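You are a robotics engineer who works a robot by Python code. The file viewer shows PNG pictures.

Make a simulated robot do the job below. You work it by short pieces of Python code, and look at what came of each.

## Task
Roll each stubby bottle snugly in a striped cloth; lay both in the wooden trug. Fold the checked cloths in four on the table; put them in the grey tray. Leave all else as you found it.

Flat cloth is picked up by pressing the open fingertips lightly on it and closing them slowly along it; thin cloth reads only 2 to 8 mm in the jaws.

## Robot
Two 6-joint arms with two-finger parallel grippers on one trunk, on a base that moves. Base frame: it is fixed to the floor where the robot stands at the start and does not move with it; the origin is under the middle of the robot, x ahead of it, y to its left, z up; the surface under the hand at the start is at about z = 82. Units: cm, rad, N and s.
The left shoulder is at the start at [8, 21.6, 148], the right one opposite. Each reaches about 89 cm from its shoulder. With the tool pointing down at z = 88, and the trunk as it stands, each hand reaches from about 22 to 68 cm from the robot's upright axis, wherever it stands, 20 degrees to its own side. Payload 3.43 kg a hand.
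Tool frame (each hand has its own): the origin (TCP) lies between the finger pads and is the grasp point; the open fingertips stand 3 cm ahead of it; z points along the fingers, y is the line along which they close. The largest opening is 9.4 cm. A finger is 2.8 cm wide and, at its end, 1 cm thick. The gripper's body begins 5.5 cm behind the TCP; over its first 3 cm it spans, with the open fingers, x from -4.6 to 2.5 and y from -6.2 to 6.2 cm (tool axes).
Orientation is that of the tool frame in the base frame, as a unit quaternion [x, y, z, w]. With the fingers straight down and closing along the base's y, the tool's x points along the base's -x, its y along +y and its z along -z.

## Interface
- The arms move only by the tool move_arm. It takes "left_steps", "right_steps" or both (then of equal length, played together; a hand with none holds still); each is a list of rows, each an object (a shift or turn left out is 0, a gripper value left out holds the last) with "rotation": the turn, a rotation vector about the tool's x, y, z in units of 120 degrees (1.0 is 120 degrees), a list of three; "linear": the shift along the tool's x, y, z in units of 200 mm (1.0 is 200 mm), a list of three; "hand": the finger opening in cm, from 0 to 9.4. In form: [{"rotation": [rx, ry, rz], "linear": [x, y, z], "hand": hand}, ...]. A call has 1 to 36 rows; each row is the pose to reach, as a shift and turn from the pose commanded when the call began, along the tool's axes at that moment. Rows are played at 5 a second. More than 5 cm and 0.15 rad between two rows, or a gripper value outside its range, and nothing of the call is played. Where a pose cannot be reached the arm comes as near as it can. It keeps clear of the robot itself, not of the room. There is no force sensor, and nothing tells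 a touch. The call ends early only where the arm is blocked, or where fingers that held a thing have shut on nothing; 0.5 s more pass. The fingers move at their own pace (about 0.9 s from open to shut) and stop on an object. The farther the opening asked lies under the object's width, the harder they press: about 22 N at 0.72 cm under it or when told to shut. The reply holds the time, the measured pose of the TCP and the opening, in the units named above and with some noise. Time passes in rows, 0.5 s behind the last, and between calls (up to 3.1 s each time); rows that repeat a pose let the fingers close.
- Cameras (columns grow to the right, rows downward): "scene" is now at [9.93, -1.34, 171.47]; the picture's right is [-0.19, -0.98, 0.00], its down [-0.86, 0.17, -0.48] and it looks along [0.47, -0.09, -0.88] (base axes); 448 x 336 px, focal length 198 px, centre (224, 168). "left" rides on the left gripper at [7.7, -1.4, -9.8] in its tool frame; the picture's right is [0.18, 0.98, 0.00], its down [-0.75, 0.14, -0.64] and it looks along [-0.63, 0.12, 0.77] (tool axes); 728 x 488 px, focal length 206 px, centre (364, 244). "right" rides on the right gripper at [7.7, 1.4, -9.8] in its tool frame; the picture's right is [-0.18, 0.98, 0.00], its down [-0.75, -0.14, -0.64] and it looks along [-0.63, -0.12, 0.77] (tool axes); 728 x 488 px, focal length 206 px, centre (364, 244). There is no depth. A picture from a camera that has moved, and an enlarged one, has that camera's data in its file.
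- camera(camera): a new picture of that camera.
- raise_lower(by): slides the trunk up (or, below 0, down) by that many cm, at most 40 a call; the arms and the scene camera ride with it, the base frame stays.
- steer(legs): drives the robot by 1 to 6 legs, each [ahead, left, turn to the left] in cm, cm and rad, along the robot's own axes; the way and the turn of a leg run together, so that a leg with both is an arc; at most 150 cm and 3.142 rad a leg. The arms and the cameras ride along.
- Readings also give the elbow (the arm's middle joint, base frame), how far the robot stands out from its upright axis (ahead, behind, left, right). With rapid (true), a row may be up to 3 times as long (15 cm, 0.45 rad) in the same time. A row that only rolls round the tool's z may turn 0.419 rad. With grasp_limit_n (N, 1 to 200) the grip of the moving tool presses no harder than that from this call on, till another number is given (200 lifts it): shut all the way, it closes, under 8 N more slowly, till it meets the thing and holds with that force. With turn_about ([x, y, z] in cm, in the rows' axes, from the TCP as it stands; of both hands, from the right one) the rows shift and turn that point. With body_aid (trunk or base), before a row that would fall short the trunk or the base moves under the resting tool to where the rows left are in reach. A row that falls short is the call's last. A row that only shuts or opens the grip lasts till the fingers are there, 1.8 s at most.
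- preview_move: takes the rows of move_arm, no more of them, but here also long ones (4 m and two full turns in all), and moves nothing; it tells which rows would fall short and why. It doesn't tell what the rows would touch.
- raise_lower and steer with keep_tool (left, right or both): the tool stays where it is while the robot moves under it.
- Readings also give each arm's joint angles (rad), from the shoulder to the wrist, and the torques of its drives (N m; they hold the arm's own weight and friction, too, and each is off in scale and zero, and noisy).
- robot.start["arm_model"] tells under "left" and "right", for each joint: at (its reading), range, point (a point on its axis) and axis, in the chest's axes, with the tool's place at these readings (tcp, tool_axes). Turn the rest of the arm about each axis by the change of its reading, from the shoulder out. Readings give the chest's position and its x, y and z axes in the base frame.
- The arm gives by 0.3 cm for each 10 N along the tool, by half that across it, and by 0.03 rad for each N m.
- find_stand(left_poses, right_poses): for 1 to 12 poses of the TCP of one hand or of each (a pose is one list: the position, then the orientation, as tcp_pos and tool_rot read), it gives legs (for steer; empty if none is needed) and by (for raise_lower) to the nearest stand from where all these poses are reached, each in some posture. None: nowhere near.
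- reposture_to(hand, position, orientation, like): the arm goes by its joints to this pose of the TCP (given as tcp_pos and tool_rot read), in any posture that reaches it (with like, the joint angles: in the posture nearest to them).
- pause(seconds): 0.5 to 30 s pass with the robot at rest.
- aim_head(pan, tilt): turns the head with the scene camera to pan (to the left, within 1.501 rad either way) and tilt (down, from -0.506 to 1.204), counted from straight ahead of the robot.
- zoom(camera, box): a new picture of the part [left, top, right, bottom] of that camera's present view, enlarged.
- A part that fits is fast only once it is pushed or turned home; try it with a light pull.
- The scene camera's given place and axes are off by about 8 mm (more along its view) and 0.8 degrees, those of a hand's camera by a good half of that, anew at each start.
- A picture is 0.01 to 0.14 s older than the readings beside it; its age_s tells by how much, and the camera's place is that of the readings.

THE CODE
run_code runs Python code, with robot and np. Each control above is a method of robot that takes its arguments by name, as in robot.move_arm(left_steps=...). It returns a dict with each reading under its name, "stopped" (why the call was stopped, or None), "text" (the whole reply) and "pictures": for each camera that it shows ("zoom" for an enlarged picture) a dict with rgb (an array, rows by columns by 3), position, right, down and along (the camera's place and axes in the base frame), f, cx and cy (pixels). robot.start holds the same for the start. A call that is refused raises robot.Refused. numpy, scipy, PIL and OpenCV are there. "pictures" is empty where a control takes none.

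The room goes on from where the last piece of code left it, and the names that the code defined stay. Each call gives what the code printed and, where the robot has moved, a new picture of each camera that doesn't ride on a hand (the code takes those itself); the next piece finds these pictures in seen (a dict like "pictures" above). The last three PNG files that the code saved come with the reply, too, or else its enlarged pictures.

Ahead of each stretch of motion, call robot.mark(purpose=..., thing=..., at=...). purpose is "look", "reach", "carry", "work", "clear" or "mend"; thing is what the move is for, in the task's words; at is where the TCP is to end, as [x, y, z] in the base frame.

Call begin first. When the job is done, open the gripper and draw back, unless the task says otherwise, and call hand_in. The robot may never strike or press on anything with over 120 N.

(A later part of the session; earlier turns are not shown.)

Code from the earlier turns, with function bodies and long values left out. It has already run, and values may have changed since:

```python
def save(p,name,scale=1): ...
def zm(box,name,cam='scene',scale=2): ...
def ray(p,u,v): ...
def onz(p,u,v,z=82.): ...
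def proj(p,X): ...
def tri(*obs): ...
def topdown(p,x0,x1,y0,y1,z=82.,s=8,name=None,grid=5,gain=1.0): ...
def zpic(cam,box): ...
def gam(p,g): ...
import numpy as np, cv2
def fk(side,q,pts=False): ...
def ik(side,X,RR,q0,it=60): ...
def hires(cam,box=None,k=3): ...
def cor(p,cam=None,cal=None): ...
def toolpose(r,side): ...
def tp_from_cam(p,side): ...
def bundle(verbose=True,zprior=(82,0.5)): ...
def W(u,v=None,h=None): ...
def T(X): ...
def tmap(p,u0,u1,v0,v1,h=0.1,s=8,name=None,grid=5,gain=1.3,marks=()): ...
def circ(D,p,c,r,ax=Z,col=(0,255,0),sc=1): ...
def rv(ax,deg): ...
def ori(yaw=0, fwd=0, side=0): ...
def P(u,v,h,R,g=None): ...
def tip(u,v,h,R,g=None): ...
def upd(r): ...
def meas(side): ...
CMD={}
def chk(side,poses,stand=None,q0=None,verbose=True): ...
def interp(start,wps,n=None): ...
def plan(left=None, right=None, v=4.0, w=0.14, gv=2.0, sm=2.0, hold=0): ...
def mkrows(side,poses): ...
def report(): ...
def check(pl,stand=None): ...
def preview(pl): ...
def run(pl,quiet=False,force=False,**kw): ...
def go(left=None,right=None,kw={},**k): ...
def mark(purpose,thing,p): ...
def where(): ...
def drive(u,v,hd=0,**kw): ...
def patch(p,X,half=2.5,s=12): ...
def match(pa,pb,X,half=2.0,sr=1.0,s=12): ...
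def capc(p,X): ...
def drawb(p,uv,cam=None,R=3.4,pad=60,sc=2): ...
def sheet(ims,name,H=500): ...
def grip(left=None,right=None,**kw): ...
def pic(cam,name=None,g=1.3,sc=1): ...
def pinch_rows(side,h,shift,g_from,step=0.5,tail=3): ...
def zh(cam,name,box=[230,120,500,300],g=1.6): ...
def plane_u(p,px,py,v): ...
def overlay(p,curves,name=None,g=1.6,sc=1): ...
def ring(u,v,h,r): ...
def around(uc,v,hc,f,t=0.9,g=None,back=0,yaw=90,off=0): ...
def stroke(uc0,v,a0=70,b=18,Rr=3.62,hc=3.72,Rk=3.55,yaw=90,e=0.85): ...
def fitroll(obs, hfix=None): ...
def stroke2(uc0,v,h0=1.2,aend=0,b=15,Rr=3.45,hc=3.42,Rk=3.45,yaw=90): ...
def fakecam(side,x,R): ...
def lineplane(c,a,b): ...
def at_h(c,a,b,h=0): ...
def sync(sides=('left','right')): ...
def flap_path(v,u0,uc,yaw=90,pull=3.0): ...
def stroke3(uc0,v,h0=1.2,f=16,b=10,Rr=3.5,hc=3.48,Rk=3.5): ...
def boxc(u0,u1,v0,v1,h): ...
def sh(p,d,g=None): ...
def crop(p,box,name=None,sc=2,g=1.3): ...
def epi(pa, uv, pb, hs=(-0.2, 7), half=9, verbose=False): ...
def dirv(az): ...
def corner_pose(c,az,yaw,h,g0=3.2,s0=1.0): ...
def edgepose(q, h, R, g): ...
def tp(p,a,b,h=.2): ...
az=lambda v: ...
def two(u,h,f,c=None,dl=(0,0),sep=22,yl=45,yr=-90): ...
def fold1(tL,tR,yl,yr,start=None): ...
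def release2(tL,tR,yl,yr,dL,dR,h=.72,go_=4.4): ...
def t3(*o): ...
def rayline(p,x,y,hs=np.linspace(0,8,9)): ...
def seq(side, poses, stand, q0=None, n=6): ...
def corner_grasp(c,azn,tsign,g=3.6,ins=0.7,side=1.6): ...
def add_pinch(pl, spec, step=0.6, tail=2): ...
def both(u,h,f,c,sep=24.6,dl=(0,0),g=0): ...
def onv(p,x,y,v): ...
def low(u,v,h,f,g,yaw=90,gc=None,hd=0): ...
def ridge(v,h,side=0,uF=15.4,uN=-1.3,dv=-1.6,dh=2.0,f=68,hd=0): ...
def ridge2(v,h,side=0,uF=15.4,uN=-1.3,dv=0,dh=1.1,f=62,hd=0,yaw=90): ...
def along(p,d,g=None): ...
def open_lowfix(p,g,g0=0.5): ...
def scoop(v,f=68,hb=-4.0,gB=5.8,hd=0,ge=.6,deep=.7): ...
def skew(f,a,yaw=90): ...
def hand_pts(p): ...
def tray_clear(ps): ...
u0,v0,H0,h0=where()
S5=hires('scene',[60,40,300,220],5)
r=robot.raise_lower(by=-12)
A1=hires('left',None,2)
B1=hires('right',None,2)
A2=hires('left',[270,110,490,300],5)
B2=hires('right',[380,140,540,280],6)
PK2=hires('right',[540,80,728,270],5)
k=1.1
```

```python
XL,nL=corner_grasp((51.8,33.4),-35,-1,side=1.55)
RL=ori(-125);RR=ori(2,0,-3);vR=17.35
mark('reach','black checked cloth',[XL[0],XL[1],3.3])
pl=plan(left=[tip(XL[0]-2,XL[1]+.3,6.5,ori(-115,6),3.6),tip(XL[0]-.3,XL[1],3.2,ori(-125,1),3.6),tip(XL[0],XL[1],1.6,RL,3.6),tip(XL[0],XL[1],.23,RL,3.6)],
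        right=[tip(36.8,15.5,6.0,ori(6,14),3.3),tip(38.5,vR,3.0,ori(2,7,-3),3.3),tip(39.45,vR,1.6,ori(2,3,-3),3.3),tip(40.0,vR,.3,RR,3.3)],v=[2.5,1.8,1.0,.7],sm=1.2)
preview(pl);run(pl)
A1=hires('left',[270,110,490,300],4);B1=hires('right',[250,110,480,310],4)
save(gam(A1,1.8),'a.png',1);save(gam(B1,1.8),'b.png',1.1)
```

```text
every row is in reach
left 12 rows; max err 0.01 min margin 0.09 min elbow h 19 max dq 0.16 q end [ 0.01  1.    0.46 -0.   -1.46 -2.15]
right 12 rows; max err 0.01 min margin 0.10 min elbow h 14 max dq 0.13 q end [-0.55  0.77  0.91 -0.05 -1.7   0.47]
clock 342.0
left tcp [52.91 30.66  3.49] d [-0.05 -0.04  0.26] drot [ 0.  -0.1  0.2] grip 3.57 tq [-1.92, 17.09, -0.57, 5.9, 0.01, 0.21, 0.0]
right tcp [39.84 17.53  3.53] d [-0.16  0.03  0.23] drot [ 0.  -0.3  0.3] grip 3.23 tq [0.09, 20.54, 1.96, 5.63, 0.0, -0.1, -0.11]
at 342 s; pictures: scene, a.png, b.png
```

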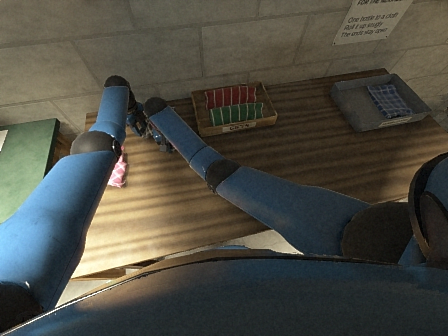

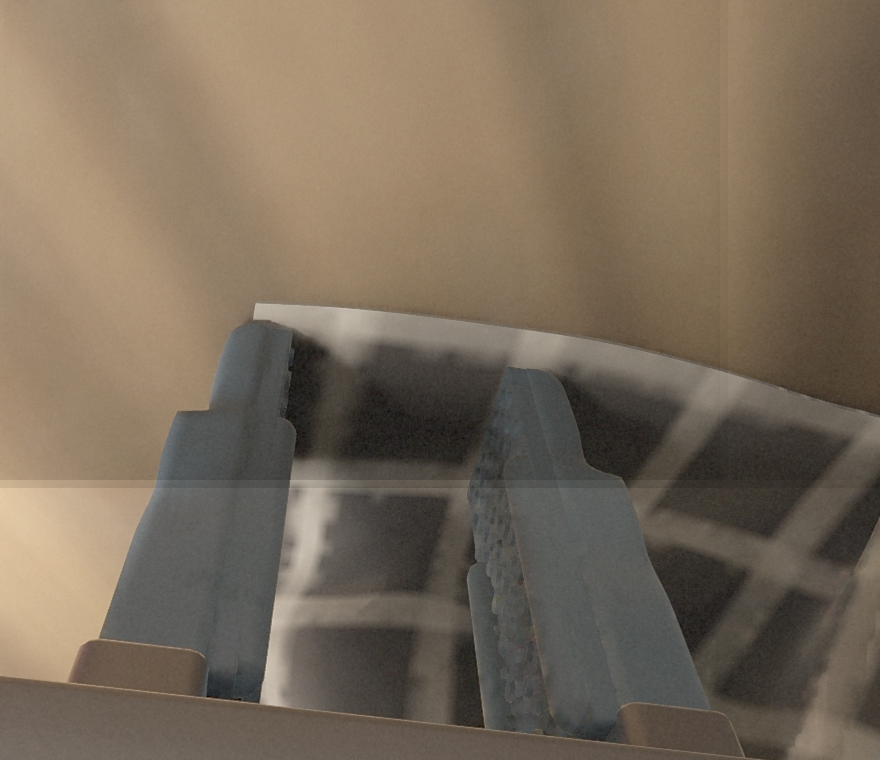

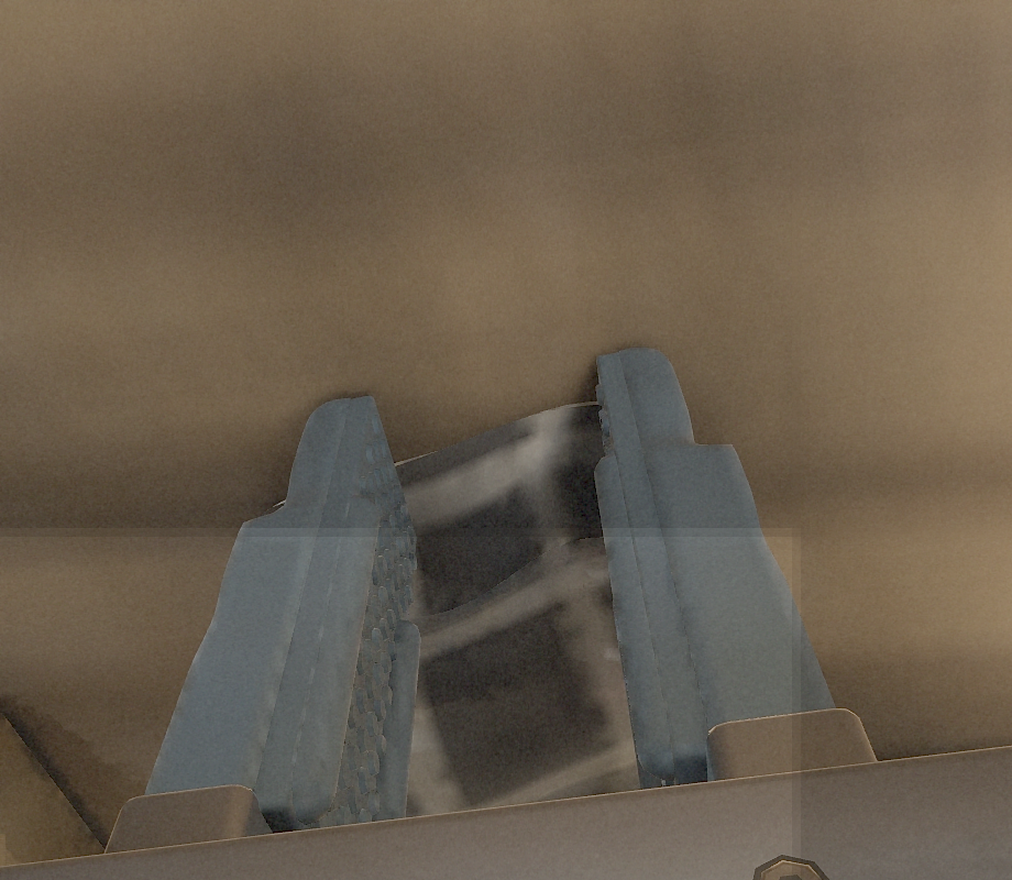

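```python
print([tp(B1,x/1.1,y/1.1,.4).round(2) for x,y in((598,403),(398,465),(277,507),(540,440),(598,355),(372,397))])
tmap(B1,36,46,12,23,.4,70,'b.png',grid=1,gain=2.0);
```

```text
[array([39.26, 18.98,  0.4 ]), array([39.99, 15.73,  0.4 ]), array([40.56, 13.51,  0.4 ]), array([39.8 , 18.04,  0.4 ]), array([38.48, 19.04,  0.4 ]), array([38.75, 15.6 ,  0.4 ])]
at 342 s; pictures: b.png
```

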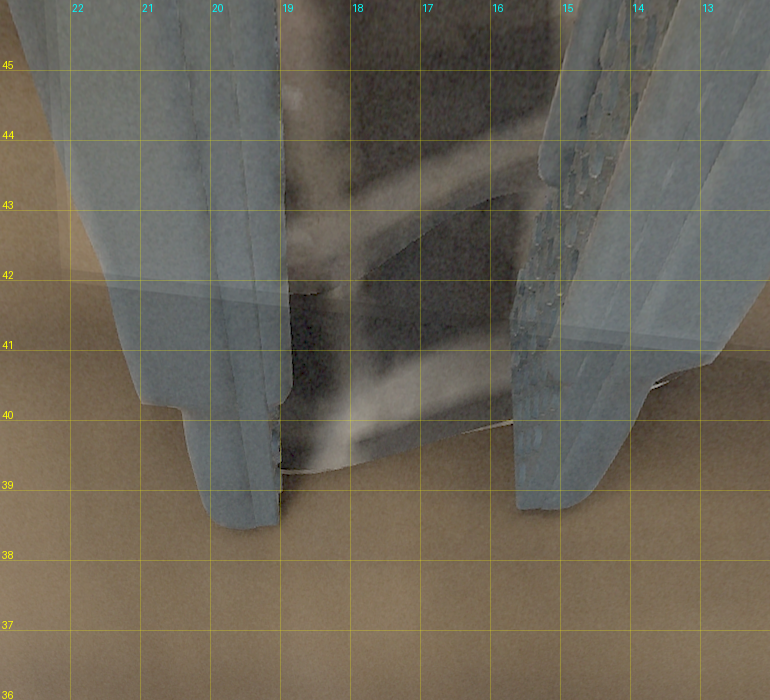

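```python
pl={'left':[CMD['left']],'right':[CMD['right']]}
add_pinch(pl,{'left':(3.24,1.55*nL,3.6),'right':(3.27,1.55*dirv(-88),3.3)})
pl={s:x[1:] for s,x in pl.items()}
run(pl,grasp_limit_n=16)
A1=hires('left',[270,110,490,300],4);B1=hires('right',[250,110,480,310],4)
save(gam(A1,1.8),'a.png',1);save(gam(B1,1.8),'b.png',1.1)
```

```text
left 8 rows; max err 1.05 min margin 0.00 min elbow h 32 max dq 0.16 q end [-0.    1.21  0.03  0.   -1.22 -2.14]
right 8 rows; max err 0.01 min margin 0.29 min elbow h 23 max dq 0.03 q end [-0.52  0.75  0.95 -0.05 -1.72  0.44]
Traceback (most recent call last):
  File "code141", line 4, in <module>
    run(pl,grasp_limit_n=16)
    ~~~^^^^^^^^^^^^^^^^^^^^^
  File "code10", line 73, in run
    if not check(pl) and not force: raise RuntimeError('not reachable')
                                    ^^^^^^^^^^^^^^^^^^^^^^^^^^^^^^^^^^^
RuntimeError: not reachable
at 342 s; pictures: none, as the robot has not moved
```

```python
pl={'left':[CMD['left']],'right':[CMD['right']]}
add_pinch(pl,{'left':(3.24,0*nL,3.6),'right':(3.27,1.55*dirv(-88),3.3)})
pl={s:x[1:] for s,x in pl.items()}
run(pl,grasp_limit_n=16)
A1=hires('left',[270,110,490,300],4);B1=hires('right',[250,110,480,310],4)
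save(gam(A1,1.8),'a.png',1);save(gam(B1,1.8),'b.png',1.1)
```

```text
left 8 rows; max err 0.00 min margin 0.37 min elbow h 32 max dq 0.06 q end [ 0.01  1.02  0.4   0.   -1.43 -2.15]
right 8 rows; max err 0.01 min margin 0.29 min elbow h 23 max dq 0.03 q end [-0.52  0.75  0.95 -0.05 -1.72  0.44]
clock 345.0
left tcp [53.01 30.64  3.5 ] d [ 0.05 -0.06  0.26] drot [ 0.  0. -0.] grip 0.27 tq [-1.4, 17.01, -1.05, 4.65, -0.13, -0.1, 0.01]
right tcp [40.   16.05  3.52] d [-0.05  0.09  0.25] drot [ 0.2 -0.1  0.3] grip 0.37 tq [1.01, 17.95, 1.87, 4.78, -0.53, -0.38, -0.1]
at 345 s; pictures: scene, a.png, b.png
```

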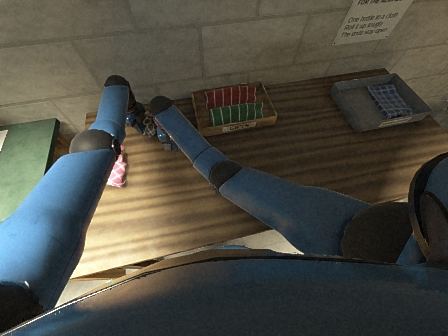

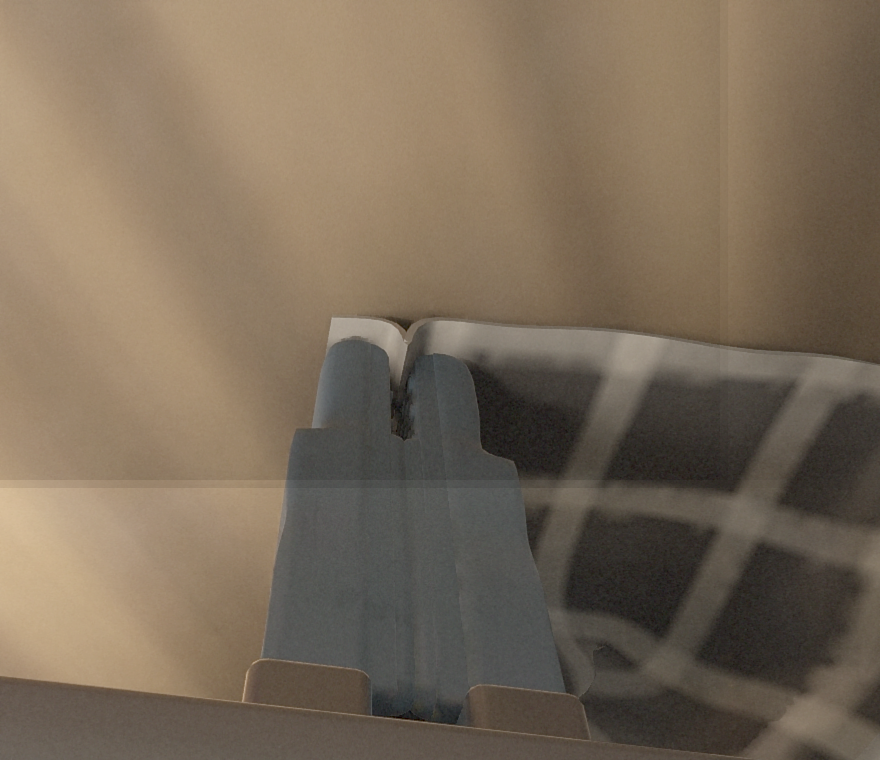

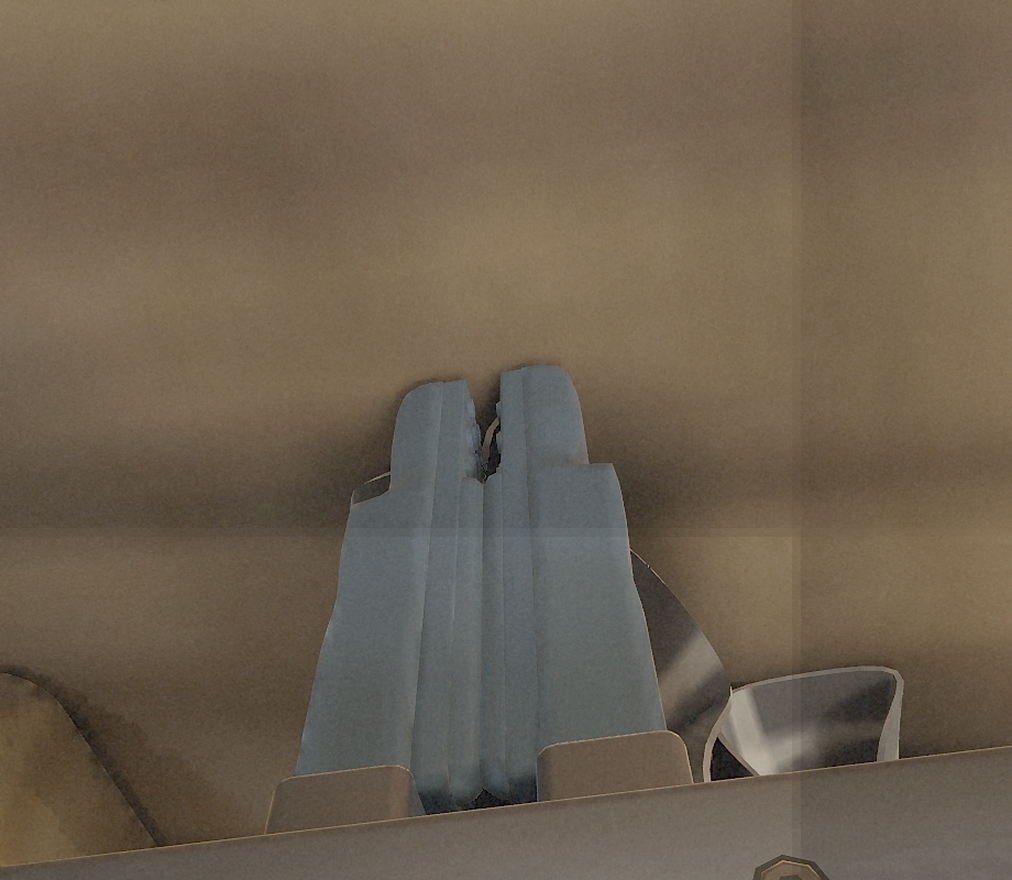

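```python
mark('work','black checked cloth',[35,29,32])
pl=plan(left=[tip(50.8,30.5,5.5,ori(-118,8),0),tip(44,30,13,ori(-100,26),0),tip(37,28.5,18,ori(-92,42),0)],
        right=[tip(38.8,14.8,5.5,ori(14,12),0),tip(36.5,6,13,ori(55,28),0),tip(35.7,-3.5,18,ori(88,42),0)],v=[2,2.8,2.8],w=.13)
preview(pl);run(pl)
r=robot.raise_lower(by=12);upd(r);sync();print(r['stopped'],where());report()
a=pic('left','a.png',1.7,1.3);b=pic('right','b.png',1.7,1.3)
c=hires('scene',[60,60,300,240],4);save(gam(c,1.7),'c.png',1.1)
```

```text
every row is in reach
left 16 rows; max err 0.01 min margin 0.17 min elbow h 13 max dq 0.23 q end [-0.09  0.18  2.31 -0.09 -1.76 -1.53]
right 16 rows; max err 0.01 min margin 0.14 min elbow h 13 max dq 0.16 q end [-0.25  0.2   2.28 -0.15 -1.76 -1.4 ]
clock 349.1
left tcp [35.   28.44 20.07] d [ 0.   -0.06 -0.16] drot [ 0.2  0.3 -0.2] grip 0.27 tq [-2.17, 9.47, -0.49, 5.88, -0.13, 0.76, 0.05]
right tcp [33.54 -3.56 20.08] d [-0.15 -0.06 -0.15] drot [ 0.1  0.  -0.2] grip 0.34 tq [0.23, 11.94, 1.99, 6.24, -0.11, 0.47, -0.12]
None (np.float64(-19.41911609219275), np.float64(11.365956154158864), np.float64(141.18), np.float64(-2.2078438222026273))
left tcp [34.92 28.39 31.99] d [-0.04  0.04 -0.07] drot [0. 0. 0.] grip 0.27 tq [-2.01, 9.92, -0.47, 6.71, -0.1, 0.58, -0.04]
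right tcp [33.51 -3.53 32.02] d [-0.04  0.   -0.07] drot [0. 0. 0.] grip 0.34 tq [-0.03, 13.02, 1.83, 6.23, -0.2, 0.38, -0.13]
at 352 s; pictures: scene, a.png, b.png, c.png
```

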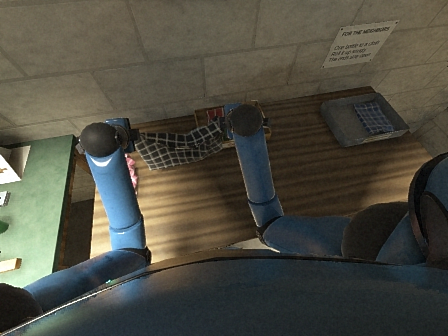

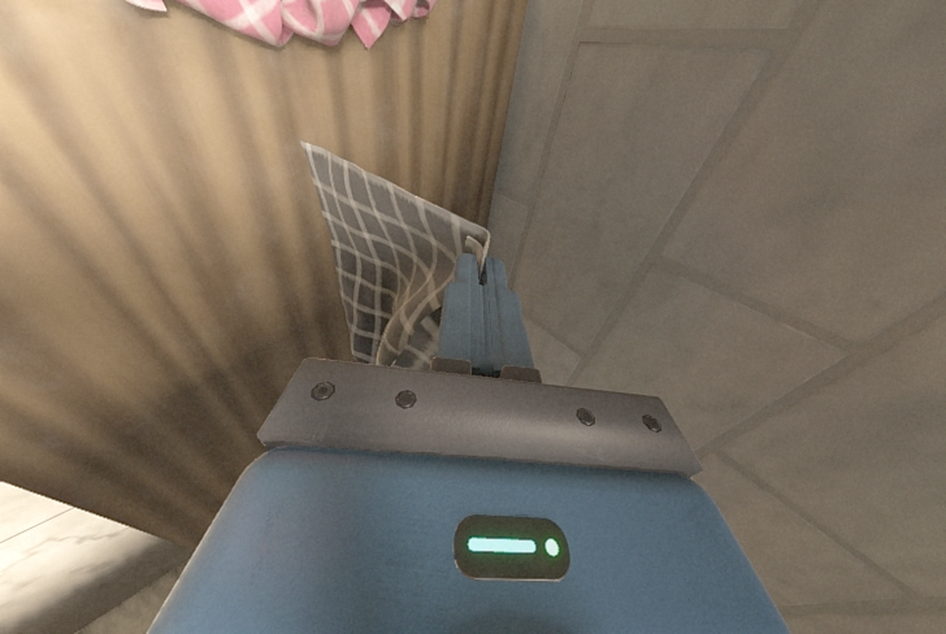

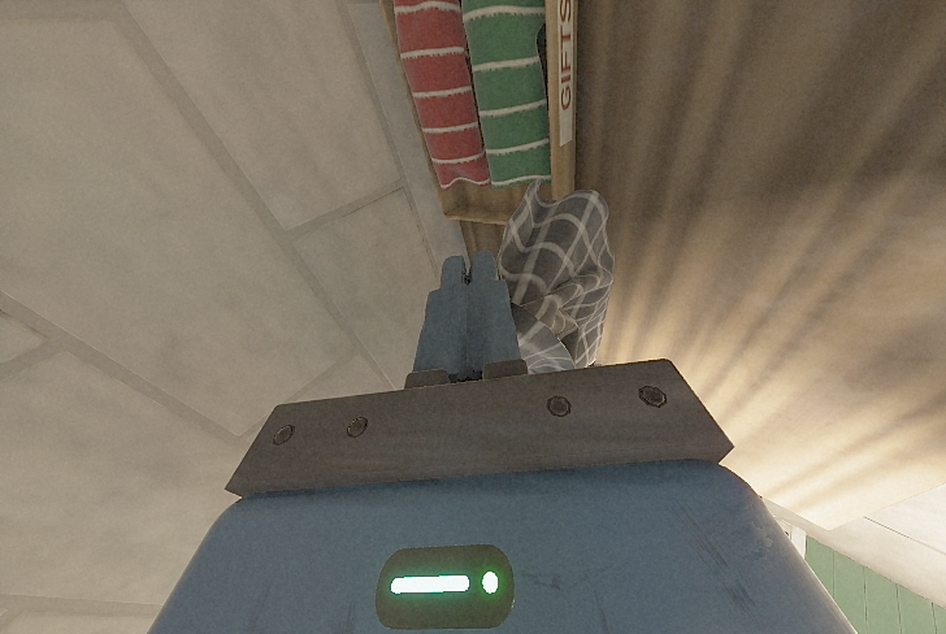

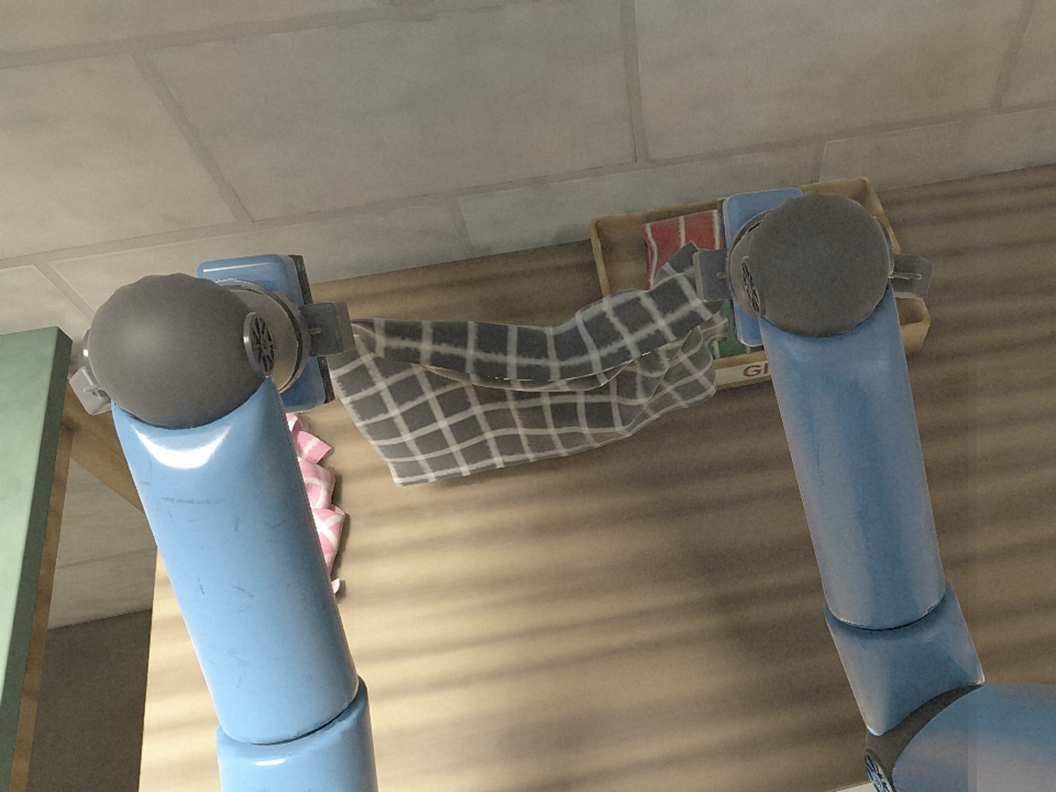

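```python
def rob(a,l,h,R,g=0):
    u0,v0,H0,h0=where();Rz=rv([0,0,1],h0);p=np.array([u0,v0,0])+Rz@np.array([a,l,0]);return tip(p[0],p[1],h,Rz@R,g)
mark('work','black checked cloth',[28,28,32])
pl=plan(left=[rob(50.5,18.6,30,ori(-90,46))],right=[rob(50.5,-18.6,30,ori(90,46))],v=1.8)
preview(pl);run(pl)
a=pic('left','a.png',1.7,1.3);b=hires('right',[300,60,560,300],4);save(gam(b,1.9),'b.png',1)
c=hires('scene',[100,90,260,200],6);save(gam(c,1.7),'c.png',1.1)
```

```text
every row is in reach
left 7 rows; max err 0.00 min margin 0.07 min elbow h 23 max dq 0.04 q end [-0.11 -0.    2.49 -0.08 -1.69 -1.5 ]
right 7 rows; max err 0.00 min margin 0.07 min elbow h 23 max dq 0.04 q end [-0.12 -0.    2.49 -0.08 -1.69 -1.5 ]
clock 354.2
left tcp [29.58 28.19 32.06] d [-0.02  0.1  -0.02] drot [-0.4  0.1  0.2] grip 0.27 tq [-2.05, 6.94, -0.29, 5.78, -0.09, 0.64, 0.03]
right tcp [28.23 -9.13 32.09] d [ 0.06 -0.05  0.01] drot [-0.1 -0.   0.2] grip 0.34 tq [-0.14, 8.39, 1.91, 6.0, -0.21, 0.41, -0.09]
at 356 s; pictures: scene, a.png, b.png, c.png
```

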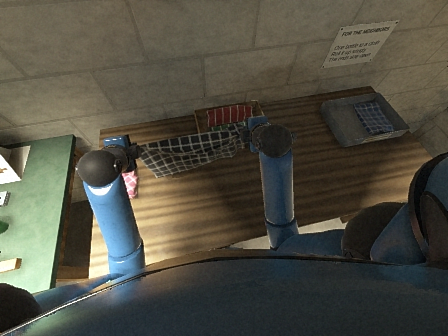

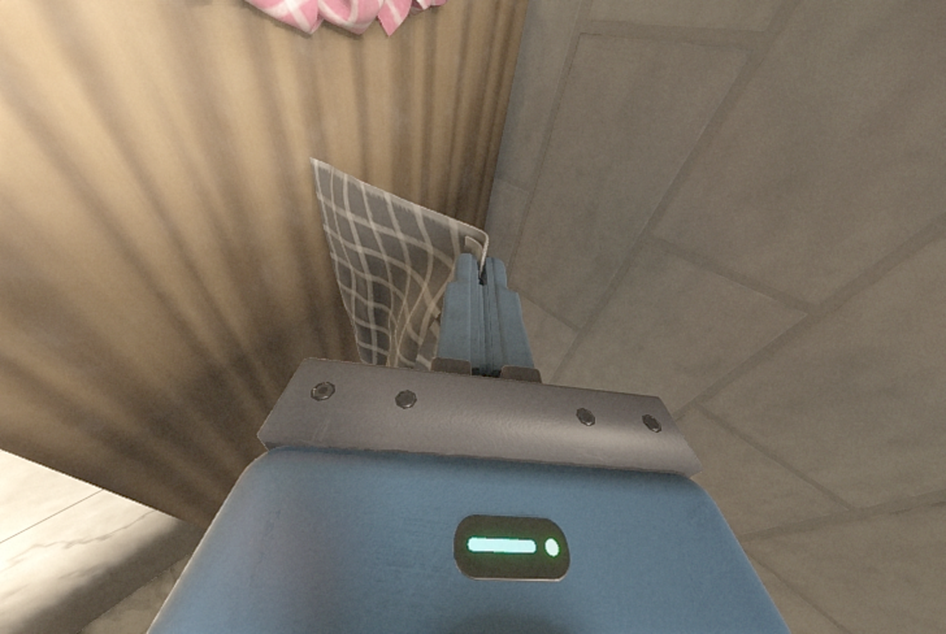

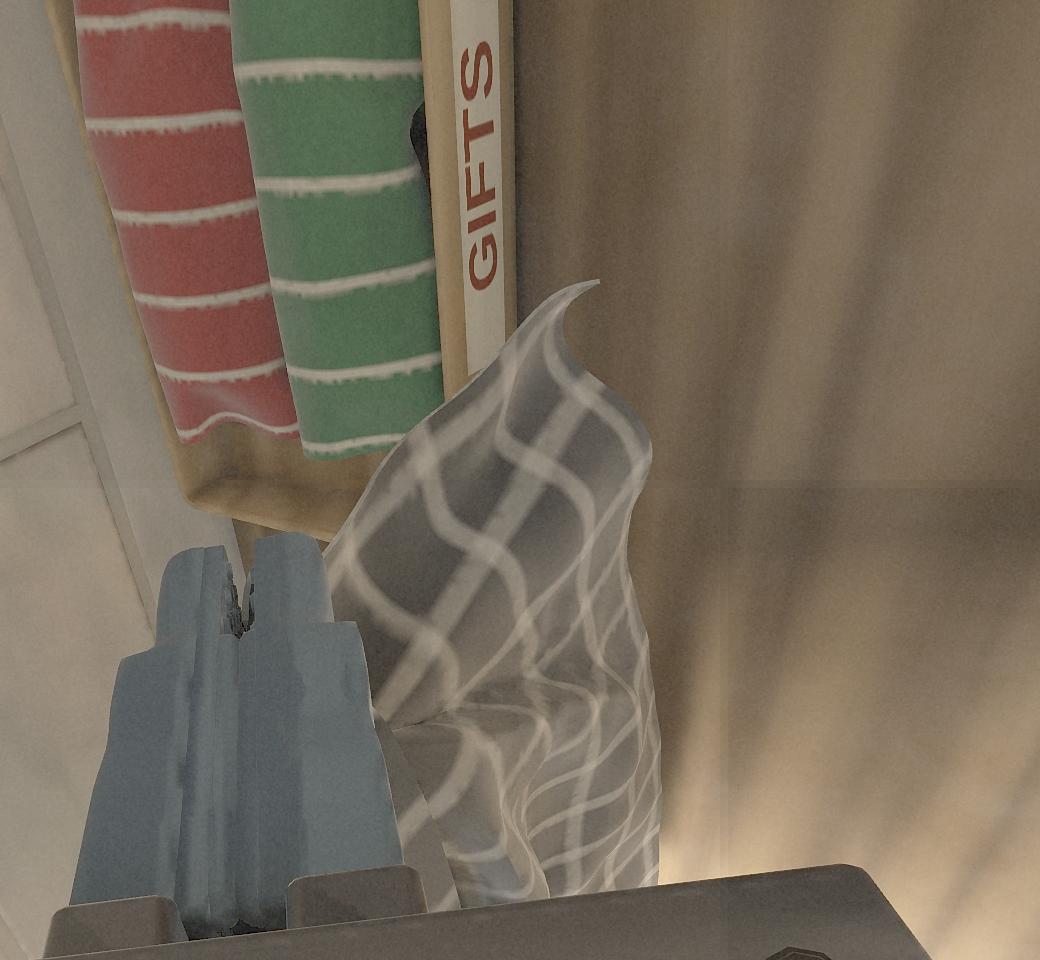

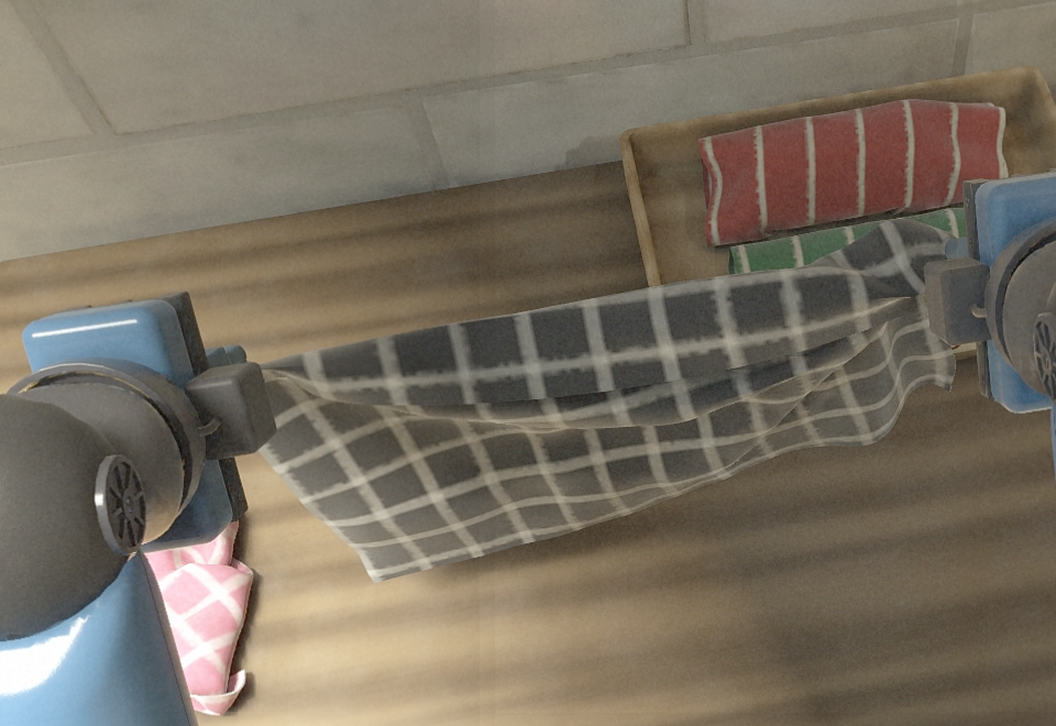

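```python
print('BL',t3((a,312/1.3,158/1.3),(c,373/1.1,582/1.1)),'BR',t3((b,598,282),(c,950/1.1,388/1.1)))
z=hires('scene',[205,112,255,160],6);save(gam(z,2.0),'a.png',3)
z=hires('right',[330,170,430,290],6);save(gam(z,2.0),'b.png',1.3)
z=hires('left',[230,110,400,290],5);save(gam(z,2.0),'c.png',1)
```

```text
BL (array([33. , 27.6,  4.9]), [0.44, 0.44]) BR (array([ 32.3, -10.2,  15.2]), [0.07, 0.07])
at 356 s; pictures: a.png, b.png, c.png
```

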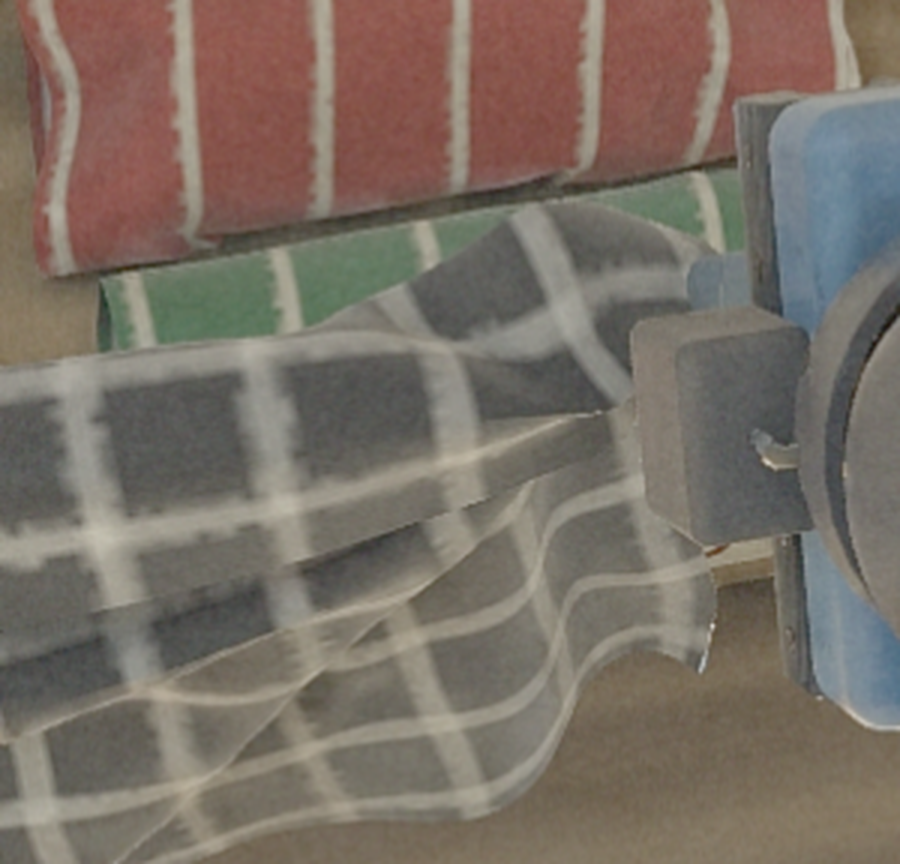

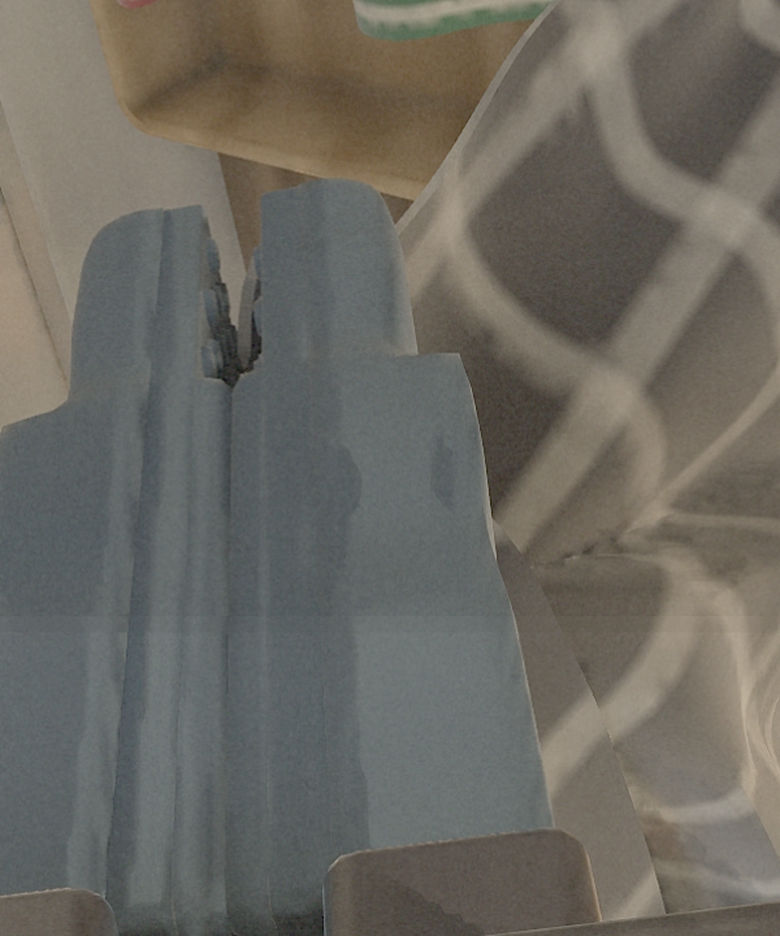

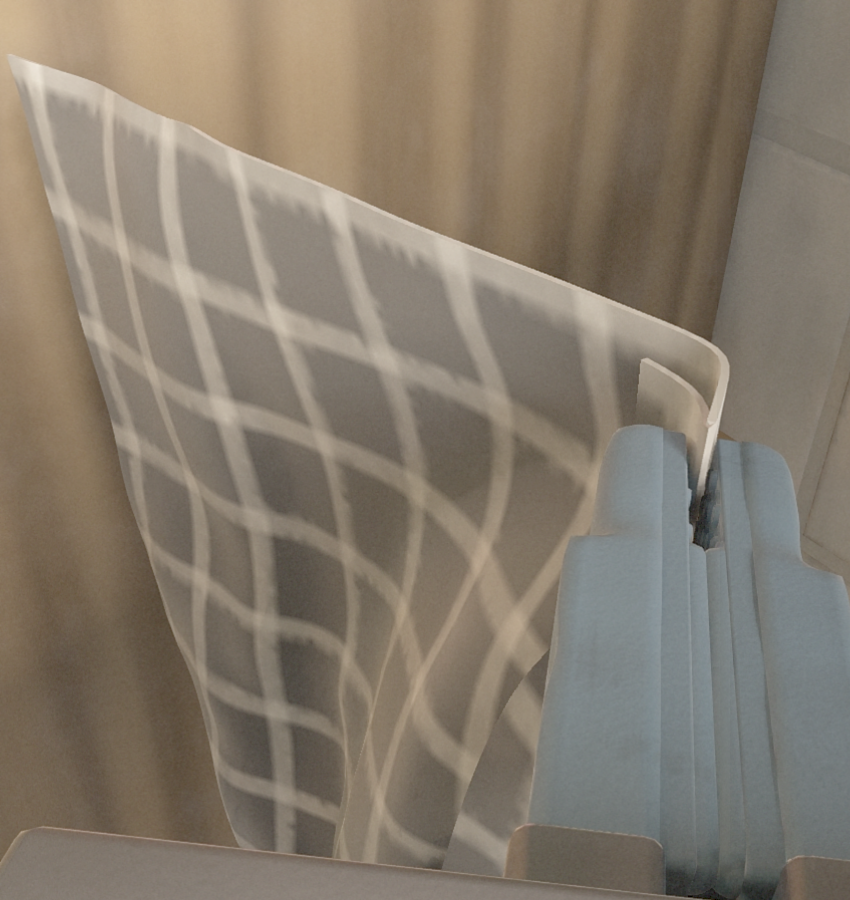

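```python
mark('mend','black checked cloth',[19,-5,3.6])
pl=plan(left=[tip(33,27.5,23,ori(-90,42),0),tip(30,27.5,15,ori(-90,34),0),tip(24,27.8,8.5,ori(-90,20),0),tip(19,28,5,ori(-90,10),0)],
        right=[tip(33,-7.5,20,ori(90,40),0),tip(30,-7,12,ori(90,30),0),tip(23.5,-6.5,5,ori(90,12),0),tip(18.5,-6.5,1.2,ori(90,0),0)],v=[2.8,2.6,2.4,1.8])
preview(pl);run(pl)
b=hires('right',[200,100,560,310],3);save(gam(b,1.9),'b.png',1)
c=hires('scene',[110,110,290,230],6);save(gam(c,1.7),'c.png',1.1)
a=hires('left',[200,100,560,310],3);save(gam(a,1.9),'a.png',1)
```

```text
every row is in reach
left 16 rows; max err 0.01 min margin 0.08 min elbow h 23 max dq 0.05 q end [-0.14 -0.26  2.09 -0.03 -1.66 -1.4 ]
right 16 rows; max err 0.01 min margin 0.09 min elbow h 23 max dq 0.07 q end [-0.17 -0.13  1.86 -0.   -1.74 -1.44]
clock 359.3
left tcp [18.51 27.99  7.91] d [ 0.03 -0.01 -0.04] drot [-0.3 -0.3  0.2] grip 0.27 tq [-1.74, 3.83, -0.44, 7.64, 0.0, -0.05, 0.05]
right tcp [18.63 -6.65  4.38] d [ 0.13 -0.15  0.18] drot [-0.3 -0.1  0.1] grip 0.34 tq [-0.05, 3.98, 1.87, 5.5, 0.13, -0.33, -0.07]
at 359 s; pictures: scene, b.png, c.png, a.png
```

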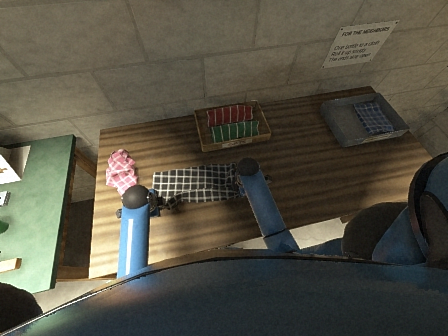

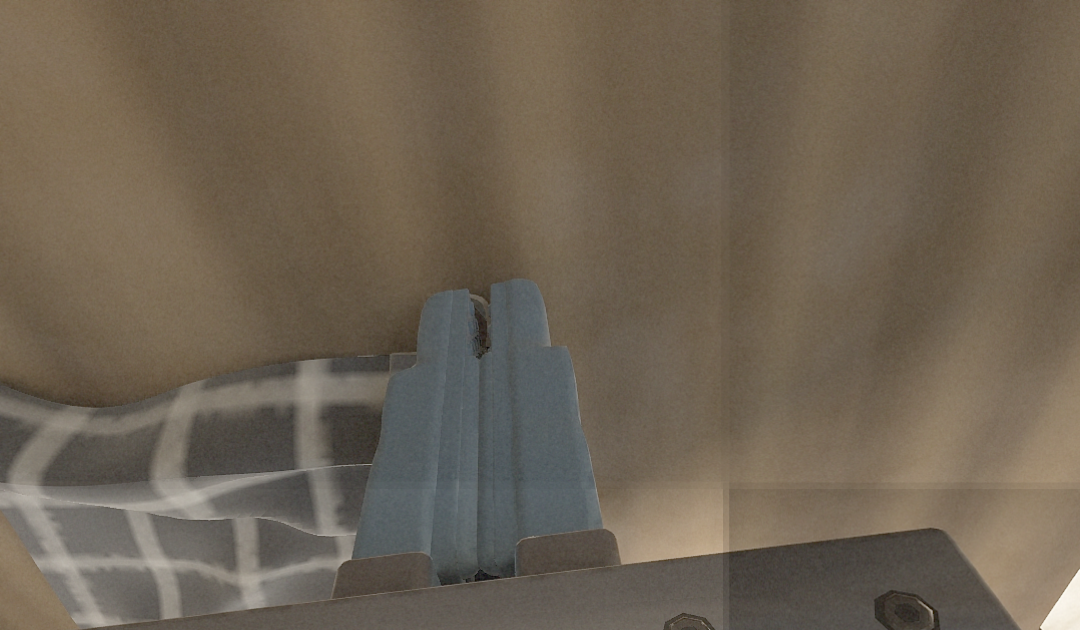

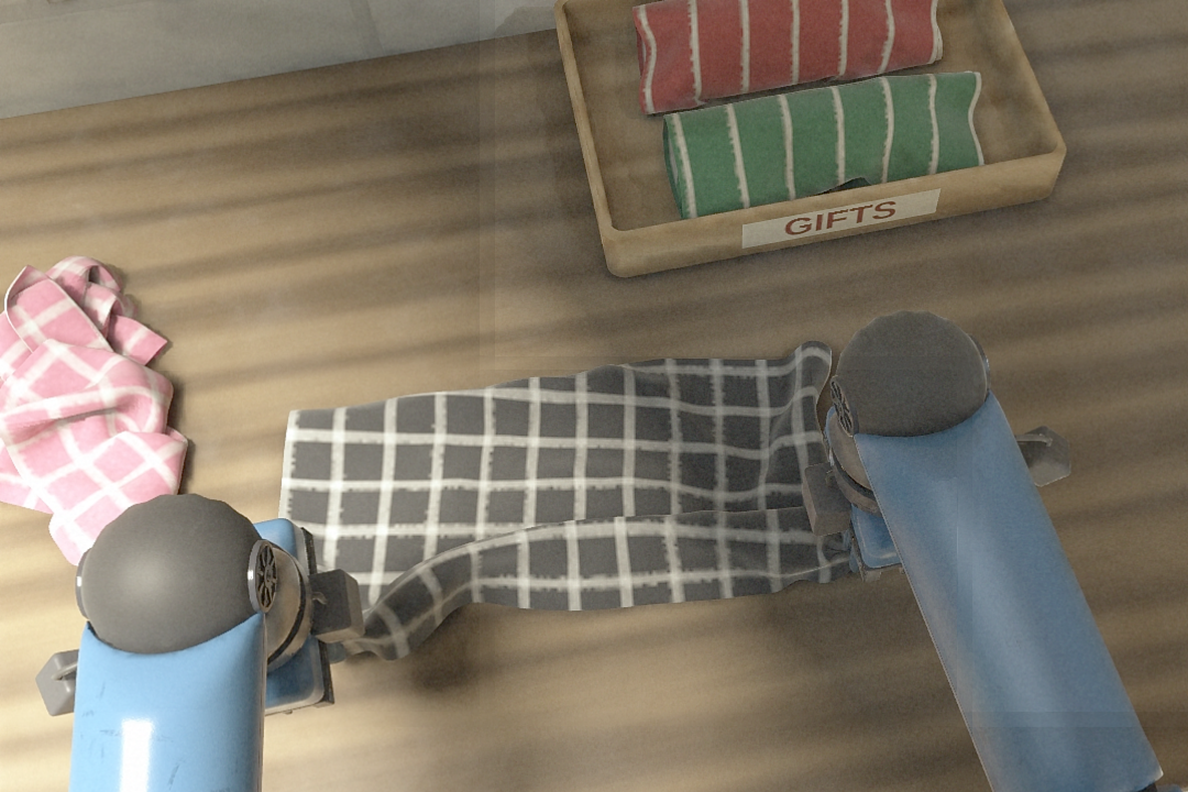

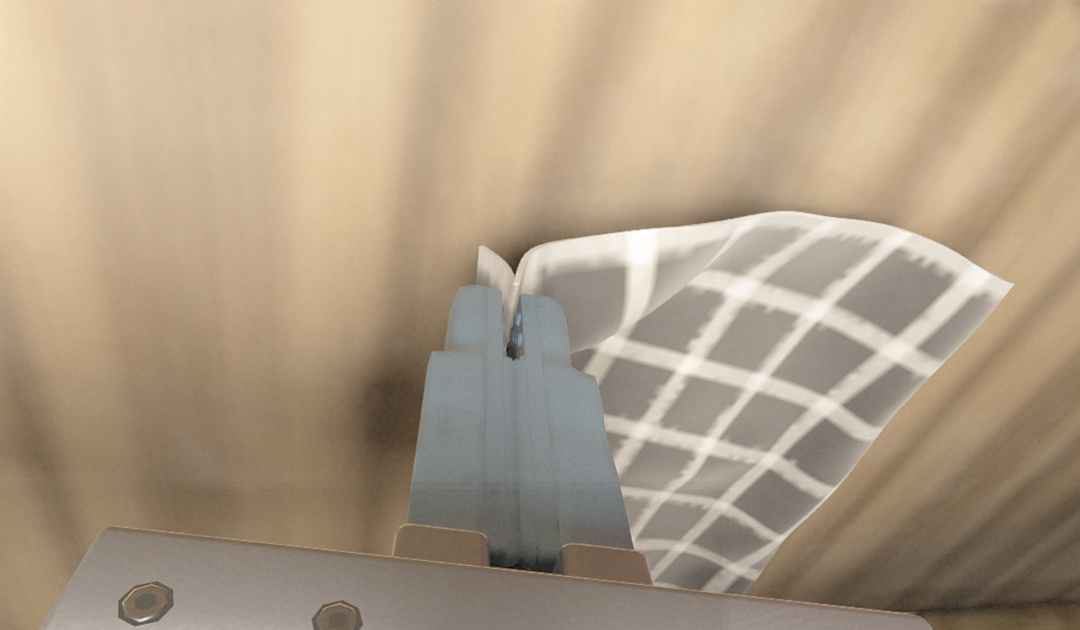

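```python
mark('mend','black checked cloth',[16.5,-7,8])
p0=CMD['right']
go(right=[sh(p0,[-1.9,0,0],3.8),sh(p0,[-2.0,-.6,4.2],3.8)],v=[.8,1.8],gv=1.0,sm=1.2)
b=hires('right',[200,120,520,320],4);save(gam(b,1.9),'b.png',.9)
c=hires('scene',[200,165,270,215],6);save(gam(c,1.9),'c.png',2.4)
tmap(b,12,36,-14,6,.6,36,'a.png',grid=2,gain=2.0);
```

```text
right 8 rows; max err 0.01 min margin 0.14 min elbow h 23 max dq 0.05 q end [-0.16 -0.17  2.04 -0.   -1.87 -1.45]
clock 361.2
left tcp [18.53 27.97  7.93] d [ 0.06 -0.03 -0.02] drot [-0.3 -0.3  0.2] grip 0.27 tq [-2.0, 3.26, -0.31, 7.95, -0.01, 0.03, 0.07]
right tcp [16.5  -7.23  8.38] d [-0.   -0.13 -0.02] drot [-0.3 -0.2  0.1] grip 3.74 tq [0.17, 6.03, 1.86, 6.77, -0.11, -0.19, -0.08]
at 361 s; pictures: scene, b.png, c.png, a.png
```

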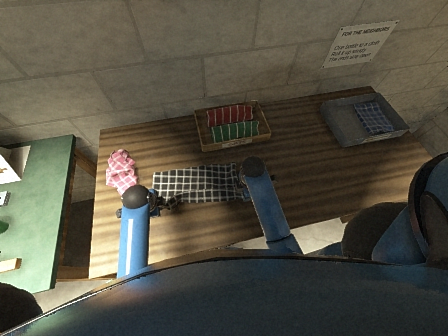

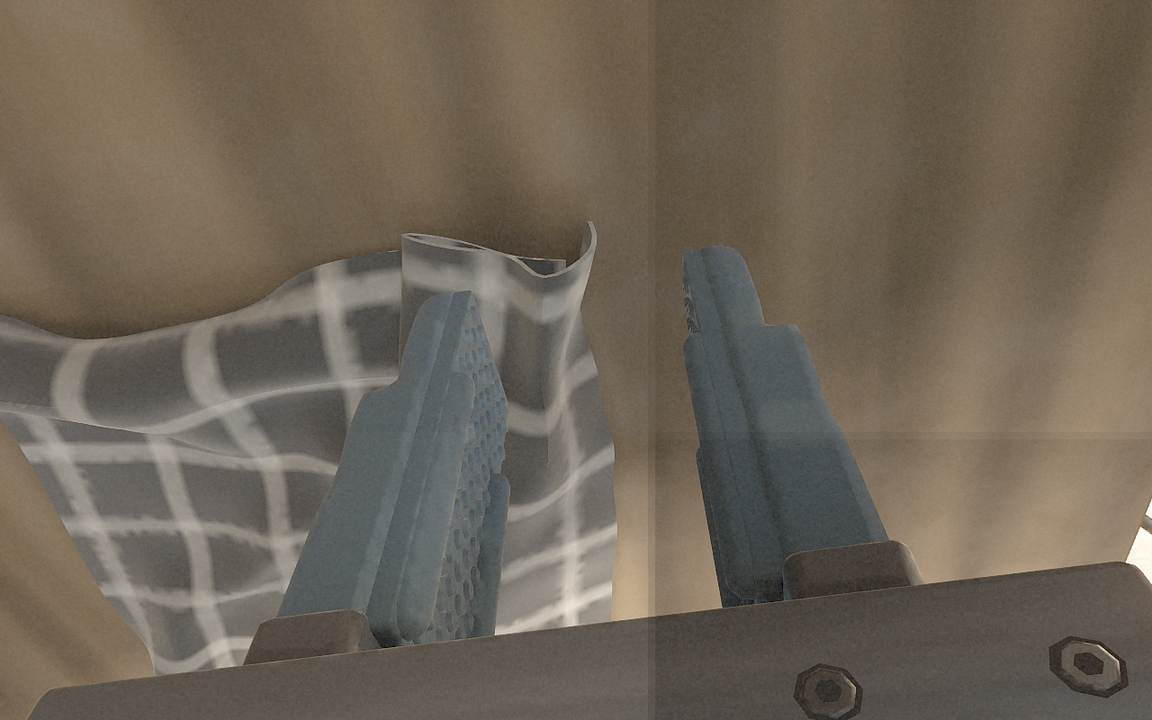

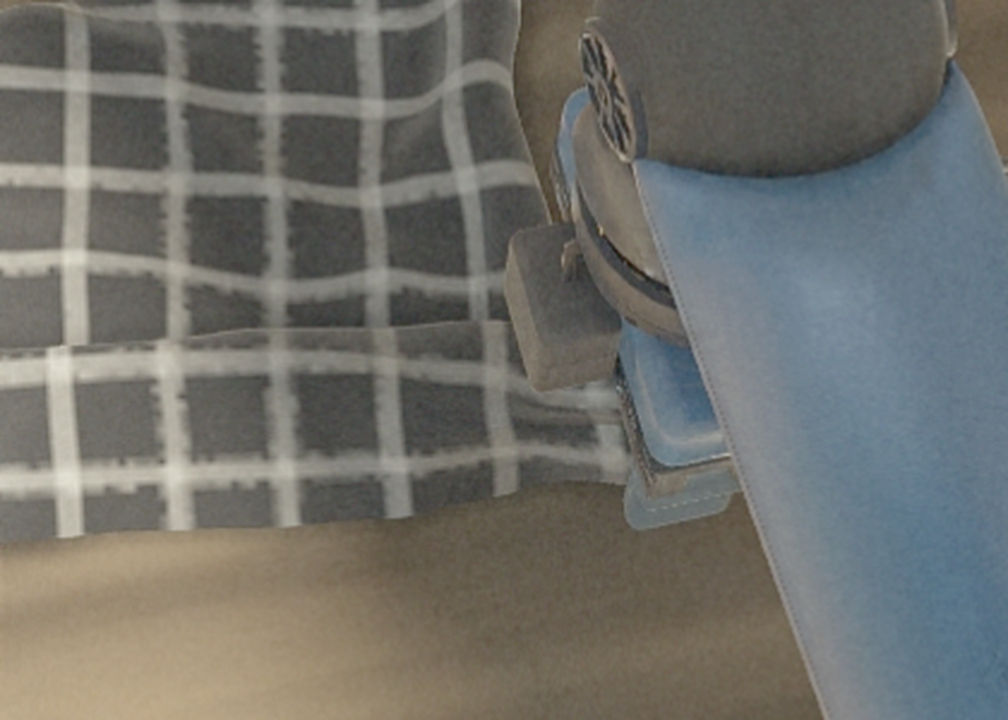

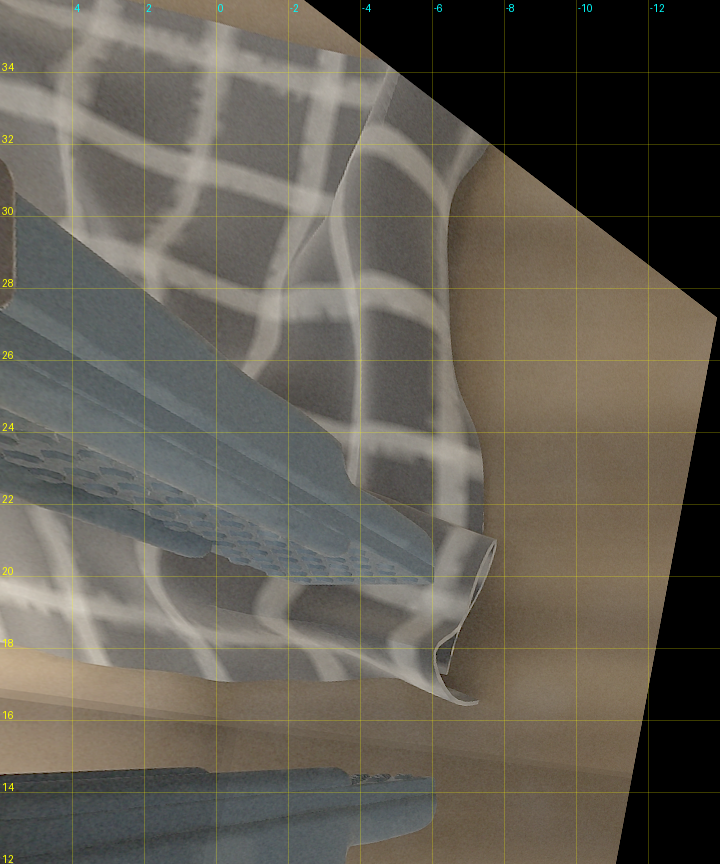

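```python
for x,y in((590,222),(594,245),(575,268),(548,275),(520,258),(470,244),(403,236),(565,261),(400,250),(330,262)):
    print((x,y),onv(b,x/.9,y/.9,-7.15).round(2),tp(b,x/.9,y/.9,.25).round(2))
z=hires('right',[305,170,375,225],6);save(gam(z,2.0),'a.png',2.4)
```

```text
(590, 222) [16.51 -7.15  0.31] [16.52 -7.13  0.25]
(594, 245) [16.42 -7.15  1.63] [16.53 -6.52  0.25]
(575, 268) [16.85 -7.15  2.62] [17.11 -6.    0.25]
(548, 275) [17.45 -7.15  2.74] [17.83 -5.94  0.25]
(520, 258) [18.16 -7.15  1.64] [18.42 -6.52  0.25]
(470, 244) [19.53 -7.15  0.35] [19.55 -7.11  0.25]
(403, 236) [21.52 -7.15 -0.93] [21.11 -7.61  0.25]
(565, 261) [17.08 -7.15  2.2 ] [17.33 -6.24  0.25]
(400, 250) [21.42 -7.15 -0.05] [21.31 -7.27  0.25]
(330, 262) [23.32 -7.15 -0.09] [23.16 -7.29  0.25]
at 361 s; pictures: a.png
```

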